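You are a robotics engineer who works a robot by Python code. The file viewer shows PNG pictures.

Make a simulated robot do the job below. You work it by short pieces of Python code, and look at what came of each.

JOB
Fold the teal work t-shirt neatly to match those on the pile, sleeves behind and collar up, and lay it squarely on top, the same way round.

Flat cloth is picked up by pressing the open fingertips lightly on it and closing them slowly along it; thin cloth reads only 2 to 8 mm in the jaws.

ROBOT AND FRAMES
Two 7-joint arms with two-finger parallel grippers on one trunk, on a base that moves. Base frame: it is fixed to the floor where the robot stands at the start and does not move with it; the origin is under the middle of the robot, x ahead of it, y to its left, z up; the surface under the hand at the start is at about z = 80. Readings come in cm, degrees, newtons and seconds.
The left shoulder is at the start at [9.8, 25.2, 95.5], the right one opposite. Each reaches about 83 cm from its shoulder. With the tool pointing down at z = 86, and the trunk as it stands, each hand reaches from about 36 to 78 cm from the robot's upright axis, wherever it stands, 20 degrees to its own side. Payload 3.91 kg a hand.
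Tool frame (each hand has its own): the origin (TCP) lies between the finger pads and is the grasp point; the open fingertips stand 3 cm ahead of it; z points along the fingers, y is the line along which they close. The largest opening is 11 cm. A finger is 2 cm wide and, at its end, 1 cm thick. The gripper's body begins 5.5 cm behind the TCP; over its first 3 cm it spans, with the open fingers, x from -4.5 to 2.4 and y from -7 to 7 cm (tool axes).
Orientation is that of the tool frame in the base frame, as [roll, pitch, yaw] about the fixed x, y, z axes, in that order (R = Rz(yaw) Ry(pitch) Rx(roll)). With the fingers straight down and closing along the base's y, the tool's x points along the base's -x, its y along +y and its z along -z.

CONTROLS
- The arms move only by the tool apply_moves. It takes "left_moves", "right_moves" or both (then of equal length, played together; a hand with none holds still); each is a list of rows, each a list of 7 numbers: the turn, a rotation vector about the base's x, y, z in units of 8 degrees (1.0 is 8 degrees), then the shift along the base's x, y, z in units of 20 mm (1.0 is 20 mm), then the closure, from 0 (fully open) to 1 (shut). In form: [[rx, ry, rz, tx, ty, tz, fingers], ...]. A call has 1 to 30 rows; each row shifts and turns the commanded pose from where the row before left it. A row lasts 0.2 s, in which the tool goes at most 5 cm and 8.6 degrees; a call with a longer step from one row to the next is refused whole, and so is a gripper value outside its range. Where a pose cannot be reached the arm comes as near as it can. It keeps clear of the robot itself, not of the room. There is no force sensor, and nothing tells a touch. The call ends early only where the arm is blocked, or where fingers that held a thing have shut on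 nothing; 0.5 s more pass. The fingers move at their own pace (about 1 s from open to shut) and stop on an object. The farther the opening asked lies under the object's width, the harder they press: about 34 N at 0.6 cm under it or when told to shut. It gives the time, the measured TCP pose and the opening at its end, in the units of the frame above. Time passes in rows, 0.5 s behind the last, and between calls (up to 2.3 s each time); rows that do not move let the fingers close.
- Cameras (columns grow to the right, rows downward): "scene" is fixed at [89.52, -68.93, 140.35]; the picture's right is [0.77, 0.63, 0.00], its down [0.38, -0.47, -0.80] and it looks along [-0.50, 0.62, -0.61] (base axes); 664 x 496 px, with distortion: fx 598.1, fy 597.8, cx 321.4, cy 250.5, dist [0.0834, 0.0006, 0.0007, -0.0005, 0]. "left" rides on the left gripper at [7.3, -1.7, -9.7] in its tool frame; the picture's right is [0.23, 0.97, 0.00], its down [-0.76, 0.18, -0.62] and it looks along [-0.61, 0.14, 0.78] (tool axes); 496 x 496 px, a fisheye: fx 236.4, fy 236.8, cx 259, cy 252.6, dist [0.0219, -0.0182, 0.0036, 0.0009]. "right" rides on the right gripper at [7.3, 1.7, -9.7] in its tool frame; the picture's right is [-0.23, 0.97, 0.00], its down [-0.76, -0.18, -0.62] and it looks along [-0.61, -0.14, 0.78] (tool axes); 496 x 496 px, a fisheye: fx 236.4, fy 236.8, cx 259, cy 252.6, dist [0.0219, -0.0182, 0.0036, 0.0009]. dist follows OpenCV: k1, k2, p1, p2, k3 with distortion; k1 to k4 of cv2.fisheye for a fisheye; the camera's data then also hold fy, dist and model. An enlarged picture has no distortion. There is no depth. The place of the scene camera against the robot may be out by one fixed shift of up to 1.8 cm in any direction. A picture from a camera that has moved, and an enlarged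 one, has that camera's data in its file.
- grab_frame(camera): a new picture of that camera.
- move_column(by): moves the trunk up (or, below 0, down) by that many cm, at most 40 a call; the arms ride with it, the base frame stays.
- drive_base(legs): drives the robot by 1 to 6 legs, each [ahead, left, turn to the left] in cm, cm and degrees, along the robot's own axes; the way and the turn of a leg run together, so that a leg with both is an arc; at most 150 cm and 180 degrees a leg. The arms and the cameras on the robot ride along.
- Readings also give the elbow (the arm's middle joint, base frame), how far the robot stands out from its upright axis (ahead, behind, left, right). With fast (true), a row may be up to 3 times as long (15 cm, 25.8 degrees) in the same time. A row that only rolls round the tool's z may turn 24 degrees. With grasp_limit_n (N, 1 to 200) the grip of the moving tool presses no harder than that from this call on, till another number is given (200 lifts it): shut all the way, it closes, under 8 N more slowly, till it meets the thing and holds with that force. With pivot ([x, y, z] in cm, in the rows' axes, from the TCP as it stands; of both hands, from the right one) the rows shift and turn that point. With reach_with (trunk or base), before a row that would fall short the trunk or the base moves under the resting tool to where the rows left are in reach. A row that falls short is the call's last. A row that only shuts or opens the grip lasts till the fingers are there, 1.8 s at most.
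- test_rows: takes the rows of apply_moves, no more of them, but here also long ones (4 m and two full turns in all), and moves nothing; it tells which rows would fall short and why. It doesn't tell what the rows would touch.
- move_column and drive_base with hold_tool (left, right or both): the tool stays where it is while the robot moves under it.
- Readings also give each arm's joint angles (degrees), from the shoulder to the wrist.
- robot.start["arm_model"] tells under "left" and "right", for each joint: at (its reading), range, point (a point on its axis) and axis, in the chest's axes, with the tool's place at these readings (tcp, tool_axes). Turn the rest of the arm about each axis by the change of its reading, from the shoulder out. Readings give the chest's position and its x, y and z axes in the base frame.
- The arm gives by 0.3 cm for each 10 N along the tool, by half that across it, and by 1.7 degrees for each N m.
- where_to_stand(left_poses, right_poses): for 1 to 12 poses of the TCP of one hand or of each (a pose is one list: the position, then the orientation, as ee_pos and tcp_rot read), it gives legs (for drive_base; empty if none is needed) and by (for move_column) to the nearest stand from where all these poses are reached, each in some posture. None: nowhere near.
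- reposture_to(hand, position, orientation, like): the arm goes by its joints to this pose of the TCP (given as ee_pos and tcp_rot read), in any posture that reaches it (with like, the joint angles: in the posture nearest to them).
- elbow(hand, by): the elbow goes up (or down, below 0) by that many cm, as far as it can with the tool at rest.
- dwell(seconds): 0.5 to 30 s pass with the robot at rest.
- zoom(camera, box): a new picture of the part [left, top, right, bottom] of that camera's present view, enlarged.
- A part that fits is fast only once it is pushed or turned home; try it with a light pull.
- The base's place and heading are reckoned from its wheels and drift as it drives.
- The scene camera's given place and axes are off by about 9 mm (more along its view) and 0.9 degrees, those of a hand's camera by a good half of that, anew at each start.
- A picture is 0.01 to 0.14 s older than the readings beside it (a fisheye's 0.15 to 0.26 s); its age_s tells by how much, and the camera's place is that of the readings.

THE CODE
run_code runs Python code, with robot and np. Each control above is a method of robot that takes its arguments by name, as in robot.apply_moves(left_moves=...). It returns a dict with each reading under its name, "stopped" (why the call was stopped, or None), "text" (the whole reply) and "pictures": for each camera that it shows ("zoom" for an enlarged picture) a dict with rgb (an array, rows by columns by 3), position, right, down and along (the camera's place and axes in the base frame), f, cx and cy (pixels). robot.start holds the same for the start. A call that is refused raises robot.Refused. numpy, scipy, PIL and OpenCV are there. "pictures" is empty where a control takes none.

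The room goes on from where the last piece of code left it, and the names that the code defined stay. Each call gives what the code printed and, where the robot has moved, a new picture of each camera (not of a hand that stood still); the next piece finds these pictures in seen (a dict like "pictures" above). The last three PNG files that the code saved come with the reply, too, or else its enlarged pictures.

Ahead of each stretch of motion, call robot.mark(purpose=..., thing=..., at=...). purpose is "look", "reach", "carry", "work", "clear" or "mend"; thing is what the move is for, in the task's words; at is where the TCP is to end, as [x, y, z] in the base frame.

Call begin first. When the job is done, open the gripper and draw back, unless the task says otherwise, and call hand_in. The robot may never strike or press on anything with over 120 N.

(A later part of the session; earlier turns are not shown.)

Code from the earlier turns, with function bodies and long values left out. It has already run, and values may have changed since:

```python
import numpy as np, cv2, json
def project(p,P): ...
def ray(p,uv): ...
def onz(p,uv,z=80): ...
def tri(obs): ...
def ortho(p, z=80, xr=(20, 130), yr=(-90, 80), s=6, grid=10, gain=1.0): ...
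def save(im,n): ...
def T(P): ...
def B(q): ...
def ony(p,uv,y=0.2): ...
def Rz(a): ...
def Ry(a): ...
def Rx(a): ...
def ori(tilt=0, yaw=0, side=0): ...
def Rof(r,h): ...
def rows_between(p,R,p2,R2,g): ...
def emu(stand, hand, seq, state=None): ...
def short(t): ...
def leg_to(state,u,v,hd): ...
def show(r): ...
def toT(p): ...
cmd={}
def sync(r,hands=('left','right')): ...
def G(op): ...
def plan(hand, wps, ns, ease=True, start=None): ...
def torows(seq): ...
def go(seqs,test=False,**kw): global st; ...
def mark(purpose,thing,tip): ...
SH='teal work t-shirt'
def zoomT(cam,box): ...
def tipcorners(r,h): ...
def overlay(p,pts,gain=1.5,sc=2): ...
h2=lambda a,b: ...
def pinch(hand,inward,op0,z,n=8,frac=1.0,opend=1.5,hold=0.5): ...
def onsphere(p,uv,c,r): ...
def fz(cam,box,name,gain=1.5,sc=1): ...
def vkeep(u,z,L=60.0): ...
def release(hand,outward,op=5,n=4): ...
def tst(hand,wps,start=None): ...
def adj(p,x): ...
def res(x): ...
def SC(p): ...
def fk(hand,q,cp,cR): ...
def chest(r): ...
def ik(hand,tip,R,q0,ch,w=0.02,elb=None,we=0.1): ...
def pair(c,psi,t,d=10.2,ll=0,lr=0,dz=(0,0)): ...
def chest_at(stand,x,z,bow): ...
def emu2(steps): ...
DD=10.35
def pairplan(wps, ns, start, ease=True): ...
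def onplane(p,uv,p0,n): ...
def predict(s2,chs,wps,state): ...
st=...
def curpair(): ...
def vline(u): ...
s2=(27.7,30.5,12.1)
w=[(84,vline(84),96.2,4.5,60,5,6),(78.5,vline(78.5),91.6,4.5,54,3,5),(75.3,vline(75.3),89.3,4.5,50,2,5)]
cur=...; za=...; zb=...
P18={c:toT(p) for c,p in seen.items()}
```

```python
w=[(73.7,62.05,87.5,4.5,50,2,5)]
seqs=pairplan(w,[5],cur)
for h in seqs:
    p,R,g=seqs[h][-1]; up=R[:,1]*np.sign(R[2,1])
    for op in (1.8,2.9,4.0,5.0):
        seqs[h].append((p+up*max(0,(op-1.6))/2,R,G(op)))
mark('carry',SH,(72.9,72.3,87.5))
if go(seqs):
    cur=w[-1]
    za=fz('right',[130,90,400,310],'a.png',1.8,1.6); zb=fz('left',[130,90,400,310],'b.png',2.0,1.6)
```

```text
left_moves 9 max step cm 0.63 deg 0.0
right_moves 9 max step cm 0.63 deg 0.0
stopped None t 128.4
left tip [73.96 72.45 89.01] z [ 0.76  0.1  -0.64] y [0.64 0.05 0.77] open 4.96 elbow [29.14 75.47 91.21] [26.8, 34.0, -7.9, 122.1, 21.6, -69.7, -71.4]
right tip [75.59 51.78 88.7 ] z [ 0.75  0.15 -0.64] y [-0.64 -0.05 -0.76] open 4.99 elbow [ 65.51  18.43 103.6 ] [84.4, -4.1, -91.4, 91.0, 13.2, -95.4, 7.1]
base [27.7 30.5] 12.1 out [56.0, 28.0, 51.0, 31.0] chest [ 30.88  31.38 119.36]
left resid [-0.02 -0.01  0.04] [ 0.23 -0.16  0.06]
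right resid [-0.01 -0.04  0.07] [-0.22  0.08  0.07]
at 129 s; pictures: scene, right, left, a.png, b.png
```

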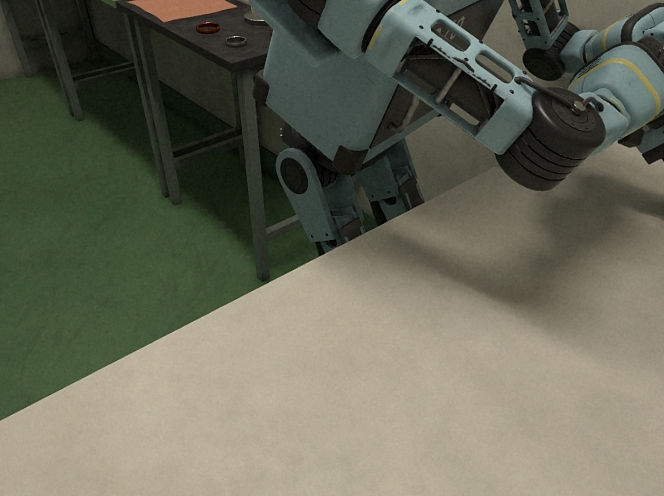

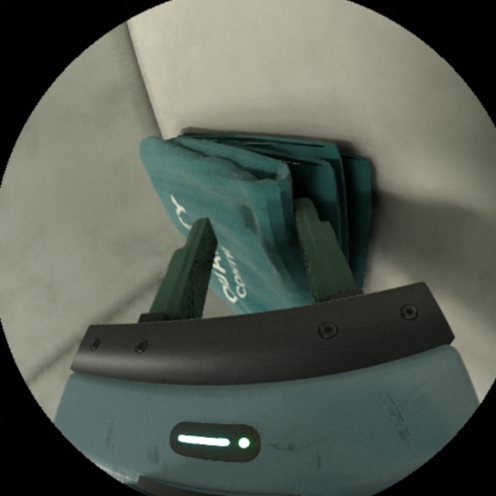

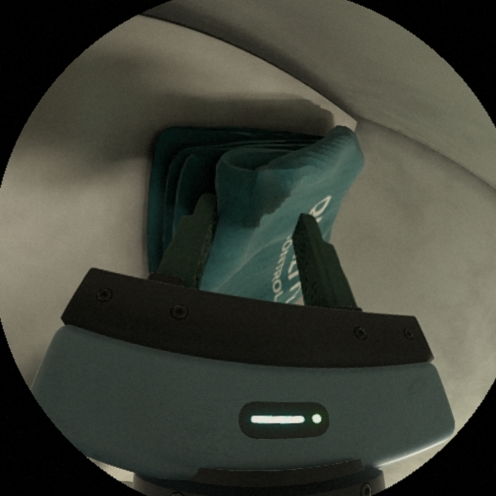

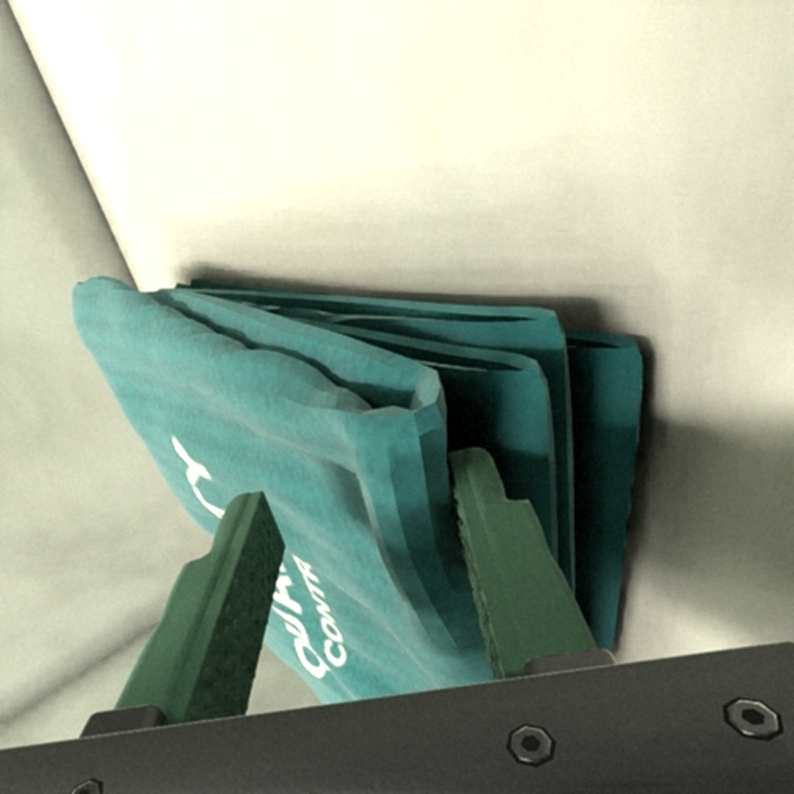

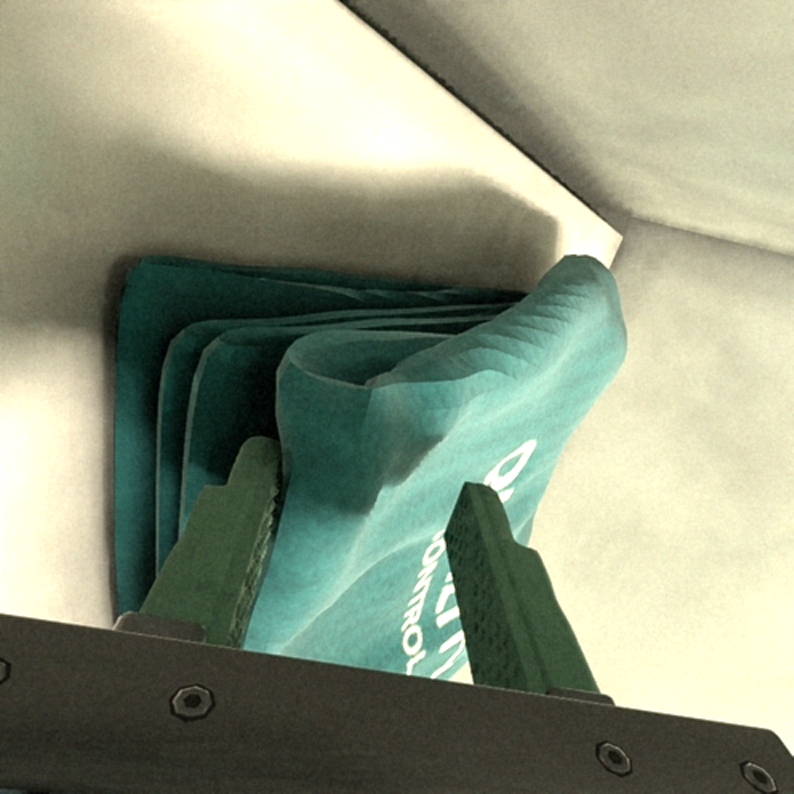

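```python
mark('clear',SH,(64,71,89))
st=robot.drive_base(legs=[[-10,0.4,0]]); show(st); sync(st)
```

```text
stopped None t 130.0
left tip [63.97 70.83 89.04] z [ 0.76  0.1  -0.64] y [0.64 0.05 0.77] open 4.96 elbow [19.27 73.8  91.19] [26.8, 34.0, -8.0, 122.1, 21.6, -69.7, -71.3]
right tip [65.65 50.23 88.74] z [ 0.75  0.15 -0.64] y [-0.64 -0.06 -0.77] open 4.99 elbow [ 55.72  16.88 103.6 ] [84.4, -4.1, -91.4, 91.0, 13.1, -95.4, 7.1]
base [17.95 29.06] 11.9 out [56.0, 28.0, 51.0, 31.0] chest [ 20.93  29.73 119.37]
at 130 s; pictures: scene, right, left
```

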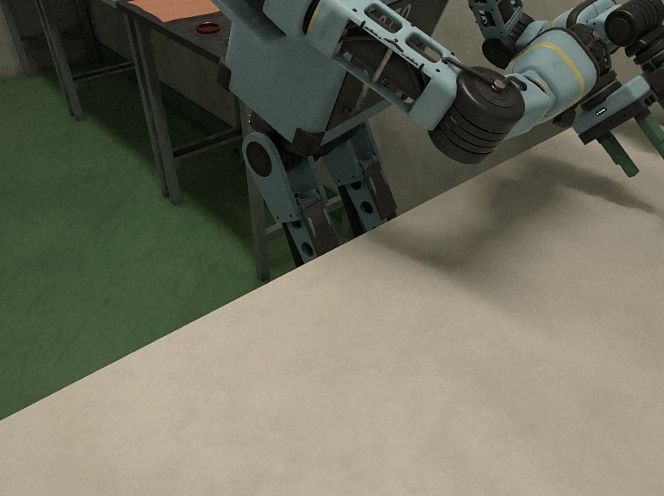

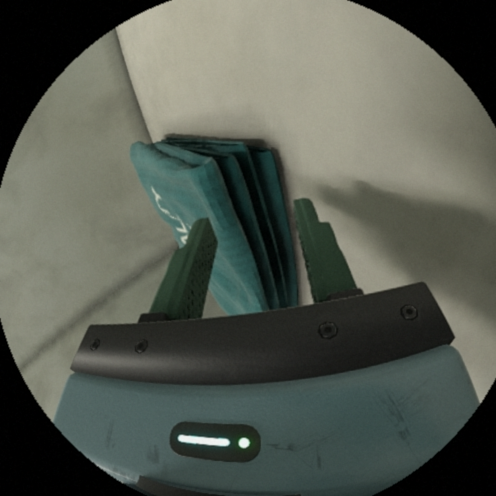

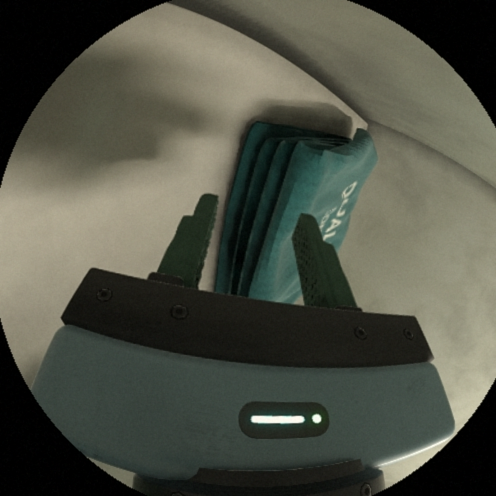

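```python
P19={c:toT(p) for c,p in seen.items()}
z19r=fz('right',[115,115,315,315],'a.png',1.8,1.8); z19l=fz('left',[200,105,400,305],'b.png',2.1,1.8)
pr=pair((72,59.5,110),6,48,DD,3,3)
mark('clear',SH,pr['left'][0])
predict((17.95,29.06,11.9),(3.3,119.3,21.6),[(64.8,60.5,88.9,4.5,50,2,5),(68,60,99,5,49,2,4),(72,59.5,110,6,48,3,3)],st)
go({h:plan(h,[(pr[h][0],pr[h][1],0.0)],[11]) for h in cmd})
```

```text
[68. 60. 99.] L elb [27.7 75.4 94.2] R elb [ 58.1  16.7 108.8] [ 45.  34. -10. 123.  28. -88. -70.] [  94.   -3.  -81.   94.   22. -101.   -1.]
[ 72.   59.5 110. ] L elb [ 37.4  75.  100.6] R elb [ 59.4  17.1 115.3] [  68.   30.  -15.  115.   30. -103.  -69.] [ 104.   -4.  -71.   88.   32. -103.  -11.]
left_moves 11 max step cm 2.47 deg 0.35
right_moves 11 max step cm 2.52 deg 0.25
stopped None t 133.3
left tip [ 70.89  69.75 109.96] z [ 0.74  0.13 -0.66] y [0.66 0.07 0.75] open 10.76 elbow [ 37.03  75.15 100.69] [68.3, 29.8, -15.4, 115.0, 30.3, -102.3, -68.3]
right tip [ 73.25  49.28 109.85] z [ 0.73  0.13 -0.67] y [-0.67 -0.07 -0.74] open 10.79 elbow [ 59.17  17.07 115.21] [103.8, -3.5, -71.1, 87.1, 31.4, -102.2, -11.6]
base [17.92 29.06] 11.9 out [64.0, 28.0, 49.0, 31.0] chest [ 20.99  29.75 119.33]
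left resid [-0.02 -0.04 -0.04] [ 0.13 -0.24  0.06]
right resid [ 0.17  0.07 -0.15] [ 0.09  0.05 -0.03]
at 133 s; pictures: scene, right, left, a.png, b.png
```

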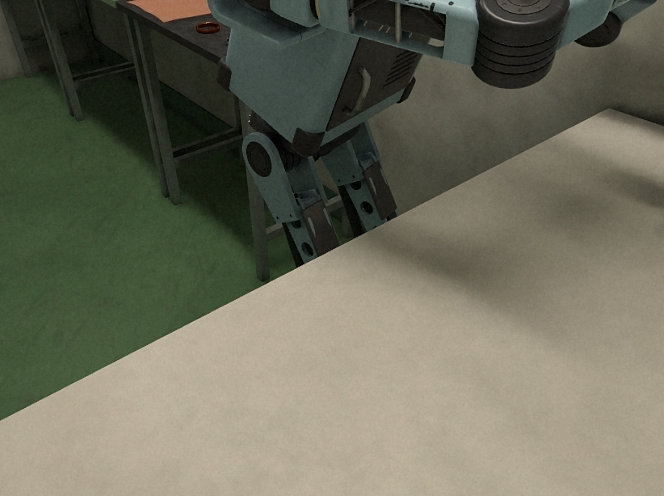

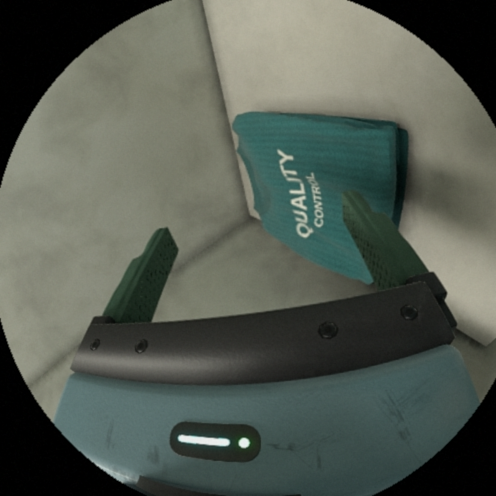

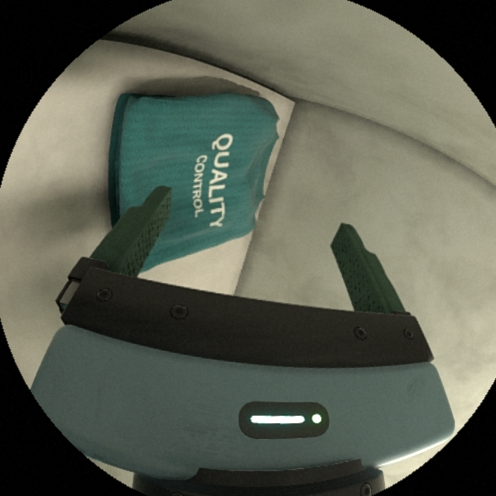

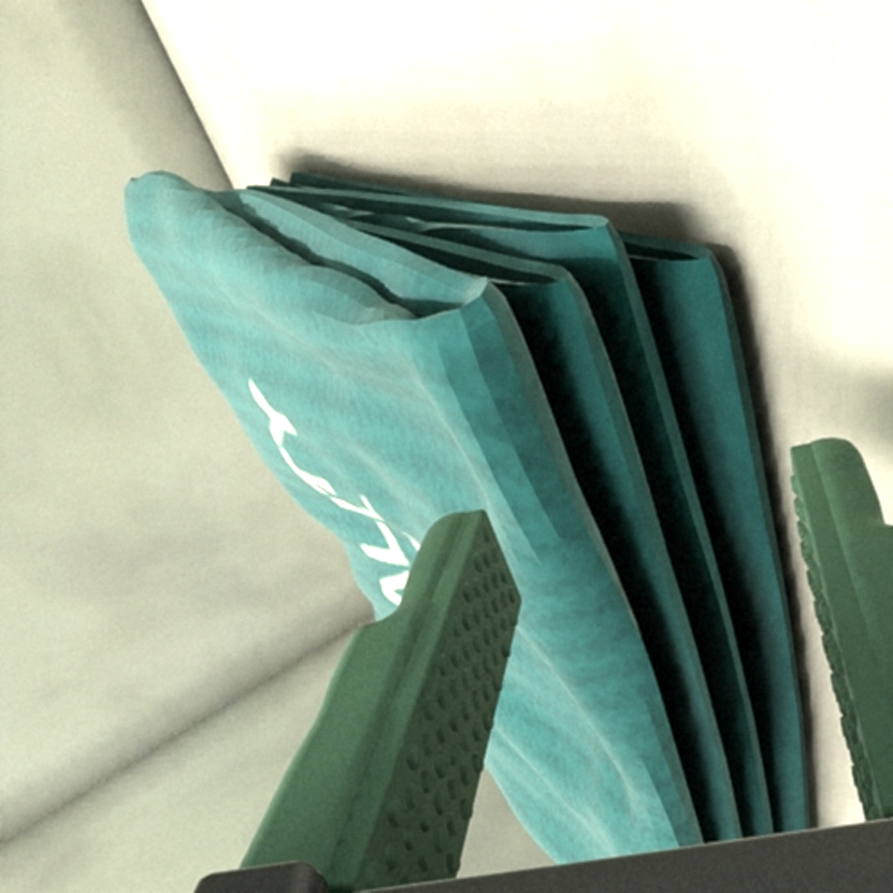

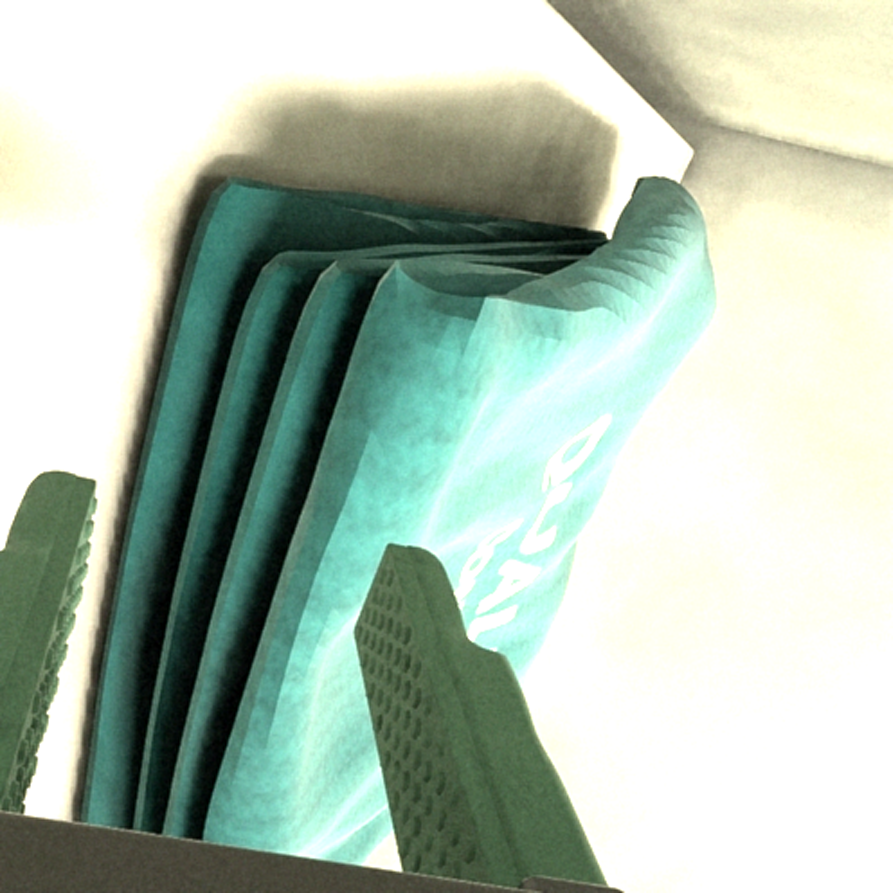

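```python
P20={c:toT(p) for c,p in seen.items()}
z20r=fz('right',[220,95,420,295],'a.png',1.6,2); z20l=fz('left',[95,75,295,275],'b.png',1.8,2)
a=ortho(z20l,z=87.5,xr=(64,114),yr=(42,88),s=12,grid=5,gain=1.7); b=ortho(z20r,z=87.5,xr=(64,114),yr=(42,88),s=12,grid=5,gain=1.5)
save(np.hstack([a,b]),'c.png'); print(z20l['position'],z20r['position'])
```

```text
[ 59.33  75.26 117.37] [ 63.76  40.28 116.84]
at 133 s; pictures: a.png, b.png, c.png
```

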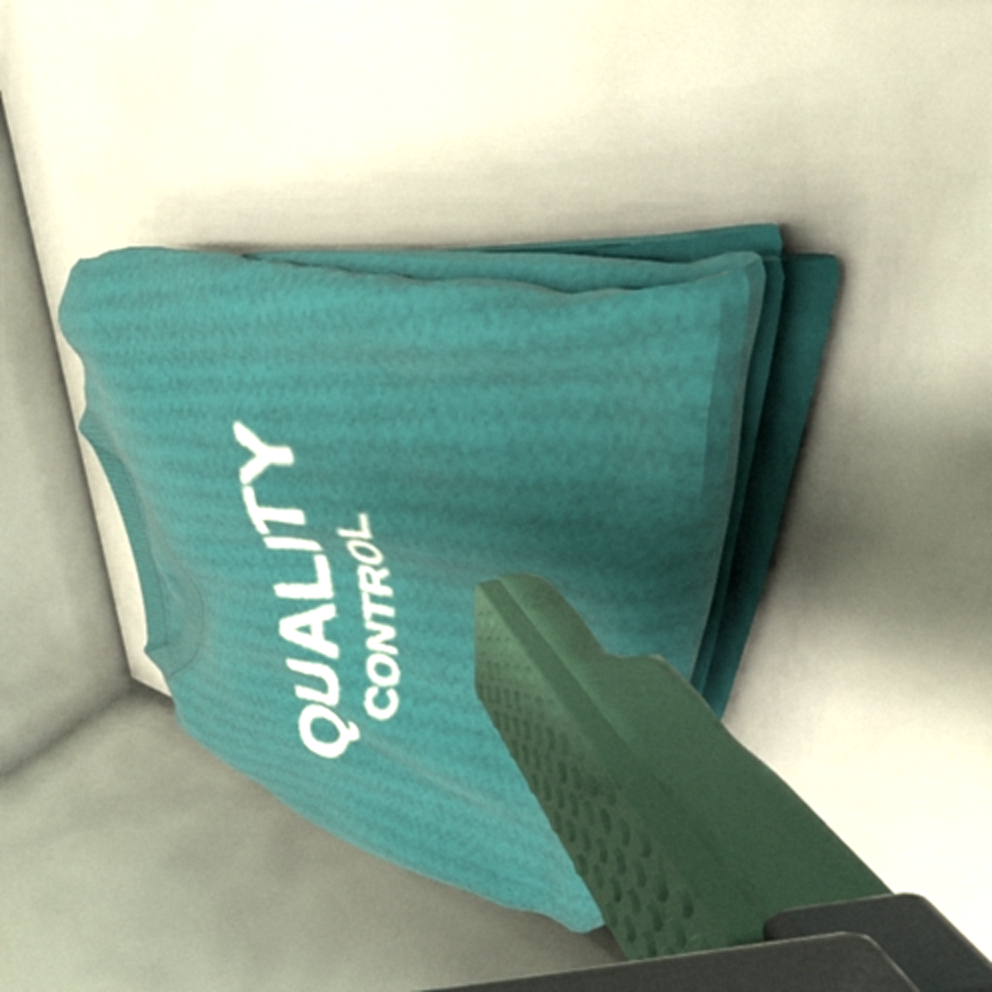

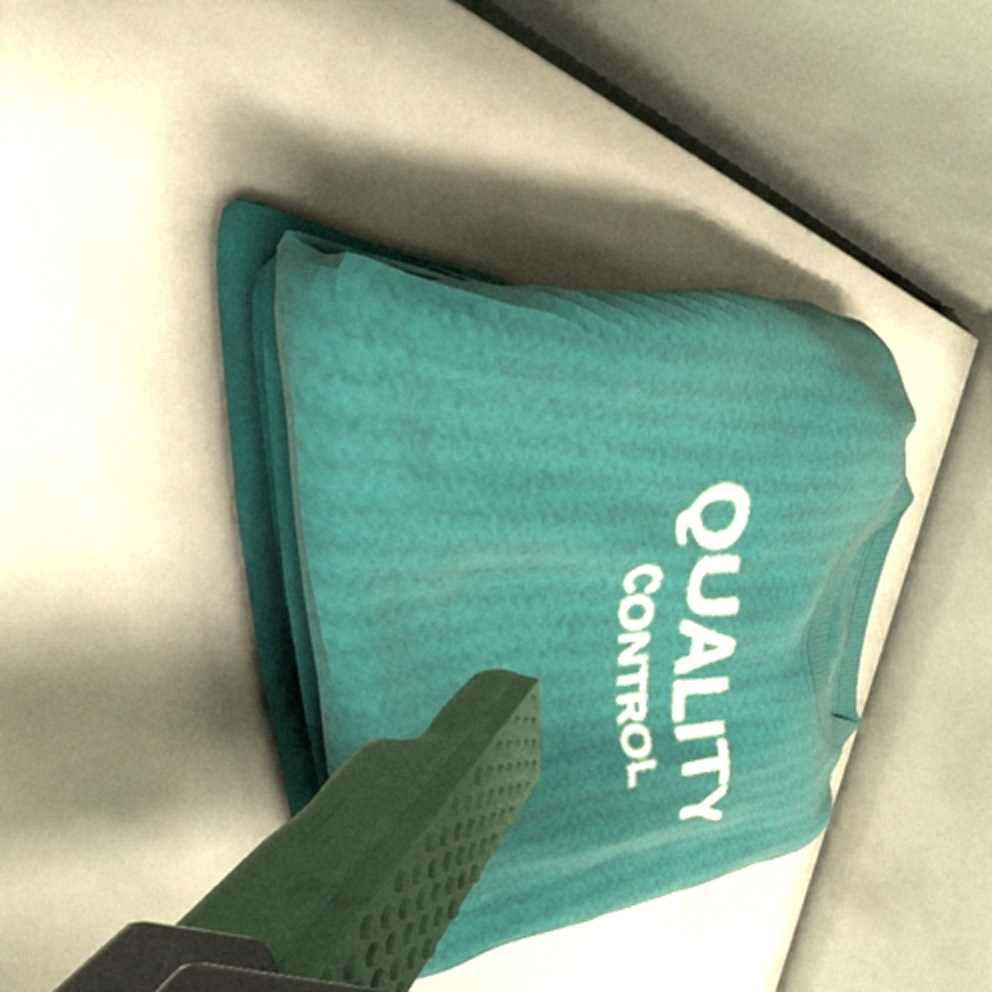

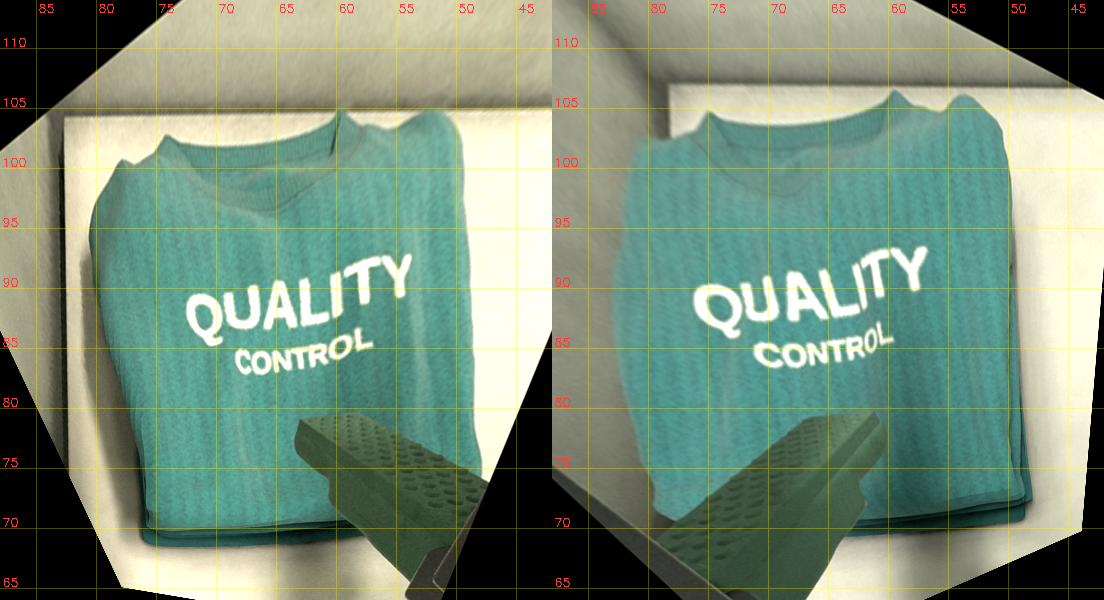

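```python
for n,(l,r) in {'neckL':((914,497),(145,650)),'neckR':((862,718),(79,428)),'Ytip':((720,818),(238,427)),'Qtail':((679,543),(356,741)),'C':((640,565),(381,720)),'L':((630,786),(367,515)),'Ttop':((728,742),(245,500))}.items():
    print(n,tri([(z20l,h2(*l)),(z20r,h2(*r))]))
k=1.8
hh=lambda a,b:((a+.5)/k-.5,(b+.5)/k-.5)
print('NL low',tri([(z20l,h2(289,231)),(z19l,hh(397,260))]))
print('NL top',tri([(z20l,h2(346,252)),(z19l,hh(486,297))]))
print('NR low',tri([(z20r,h2(758,254)),(z19r,hh(487,278))]))
print('Ytip',tri([(z20r,h2(238,427)),(z19r,hh(251,380))]))
print('shoulder R',tri([(z20r,h2(78,262)),(z19r,hh(133,180))]))
print('left bulge',tri([(z20l,h2(735,291)),(z19l,hh(655,178))]))
```

```text
neckL (array([103.62,  74.25,  87.56]), [0.4856251933069585, 0.48562519330695947])
neckR (array([106.44,  59.54,  87.  ]), [0.42349281047405973, 0.4234928104740539])
Ytip (array([90.37, 55.49, 89.98]), [0.22162072354852042, 0.22162072354853776])
Qtail (array([83.44, 70.07, 90.41]), [0.3013217531932746, 0.3013217531932795])
C (array([82.47, 68.79, 89.53]), [0.3958995019016176, 0.3958995019016175])
L (array([83.79, 58.17, 89.49]), [0.2091191790065514, 0.2091191790065629])
Ttop (array([91.25, 59.6 , 88.75]), [0.46654088276470146, 0.46654088276472194])
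NL low (array([70.63, 75.9 , 86.48]), [0.08457124029482051, 0.08457124029481464])
NL top (array([71.25, 75.83, 88.51]), [0.043643733084035914, 0.0436437330840103])
NR low (array([72.99, 48.6 , 87.  ]), [0.24589412702416558, 0.24589412702419208])
Ytip (array([91.14, 55.61, 89.56]), [0.21730186768365495, 0.21730186768363863])
shoulder R (array([103.21,  50.46,  87.56]), [0.17596175344513604, 0.1759617534451373])
left bulge (array([87.23, 79.89, 86.3 ]), [0.3614057131901062, 0.36140571319014686])
at 133 s; pictures: none, as the robot has not moved
```

```python
fz('left',[215,85,295,165],'a.png',1.7,1.6); fz('left',[215,160,295,250],'b.png',1.7,1.6); fz('right',[222,105,302,185],'c.png',1.6,1.6);
```

```text
at 133 s; pictures: a.png, b.png, c.png
```

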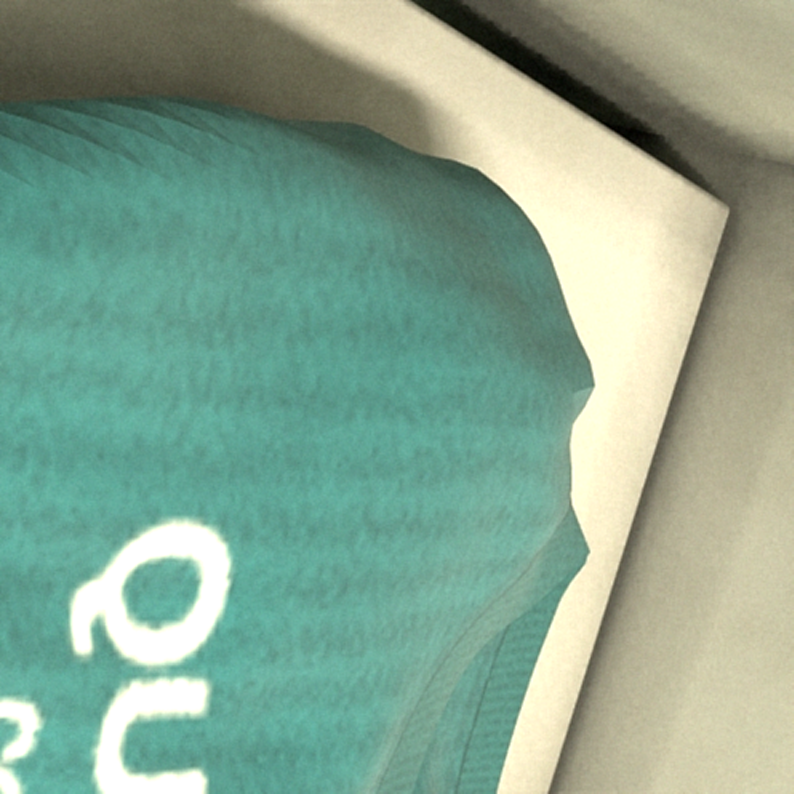

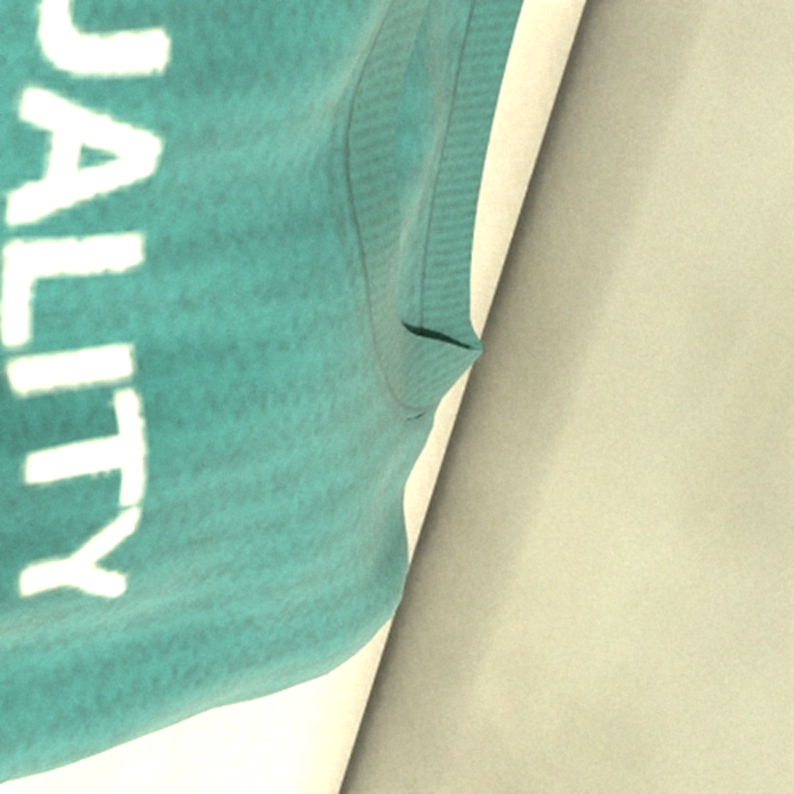

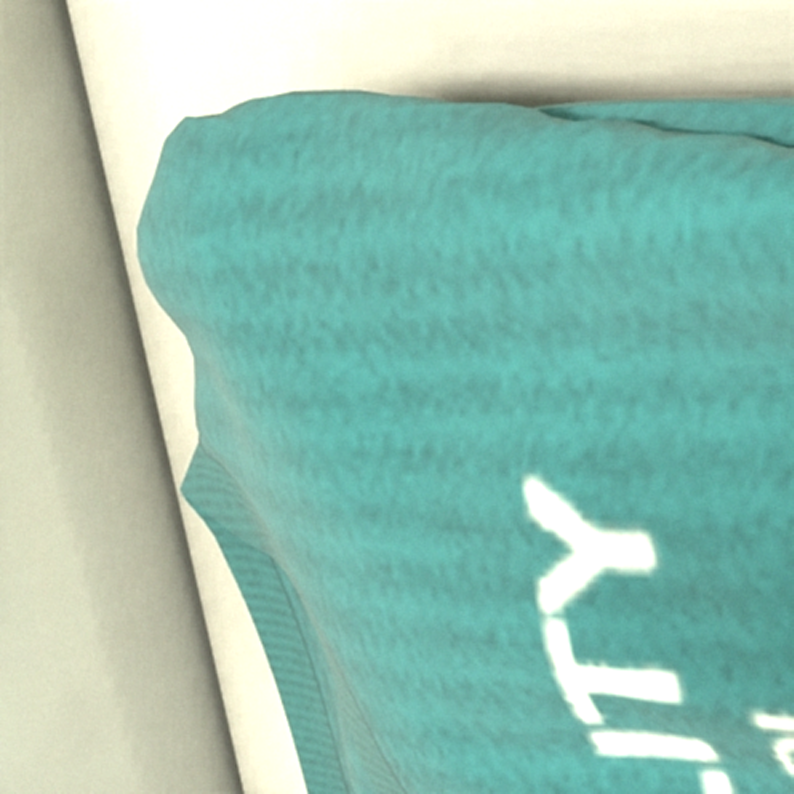

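Request:
hand_in()

```text
Handed in.
```

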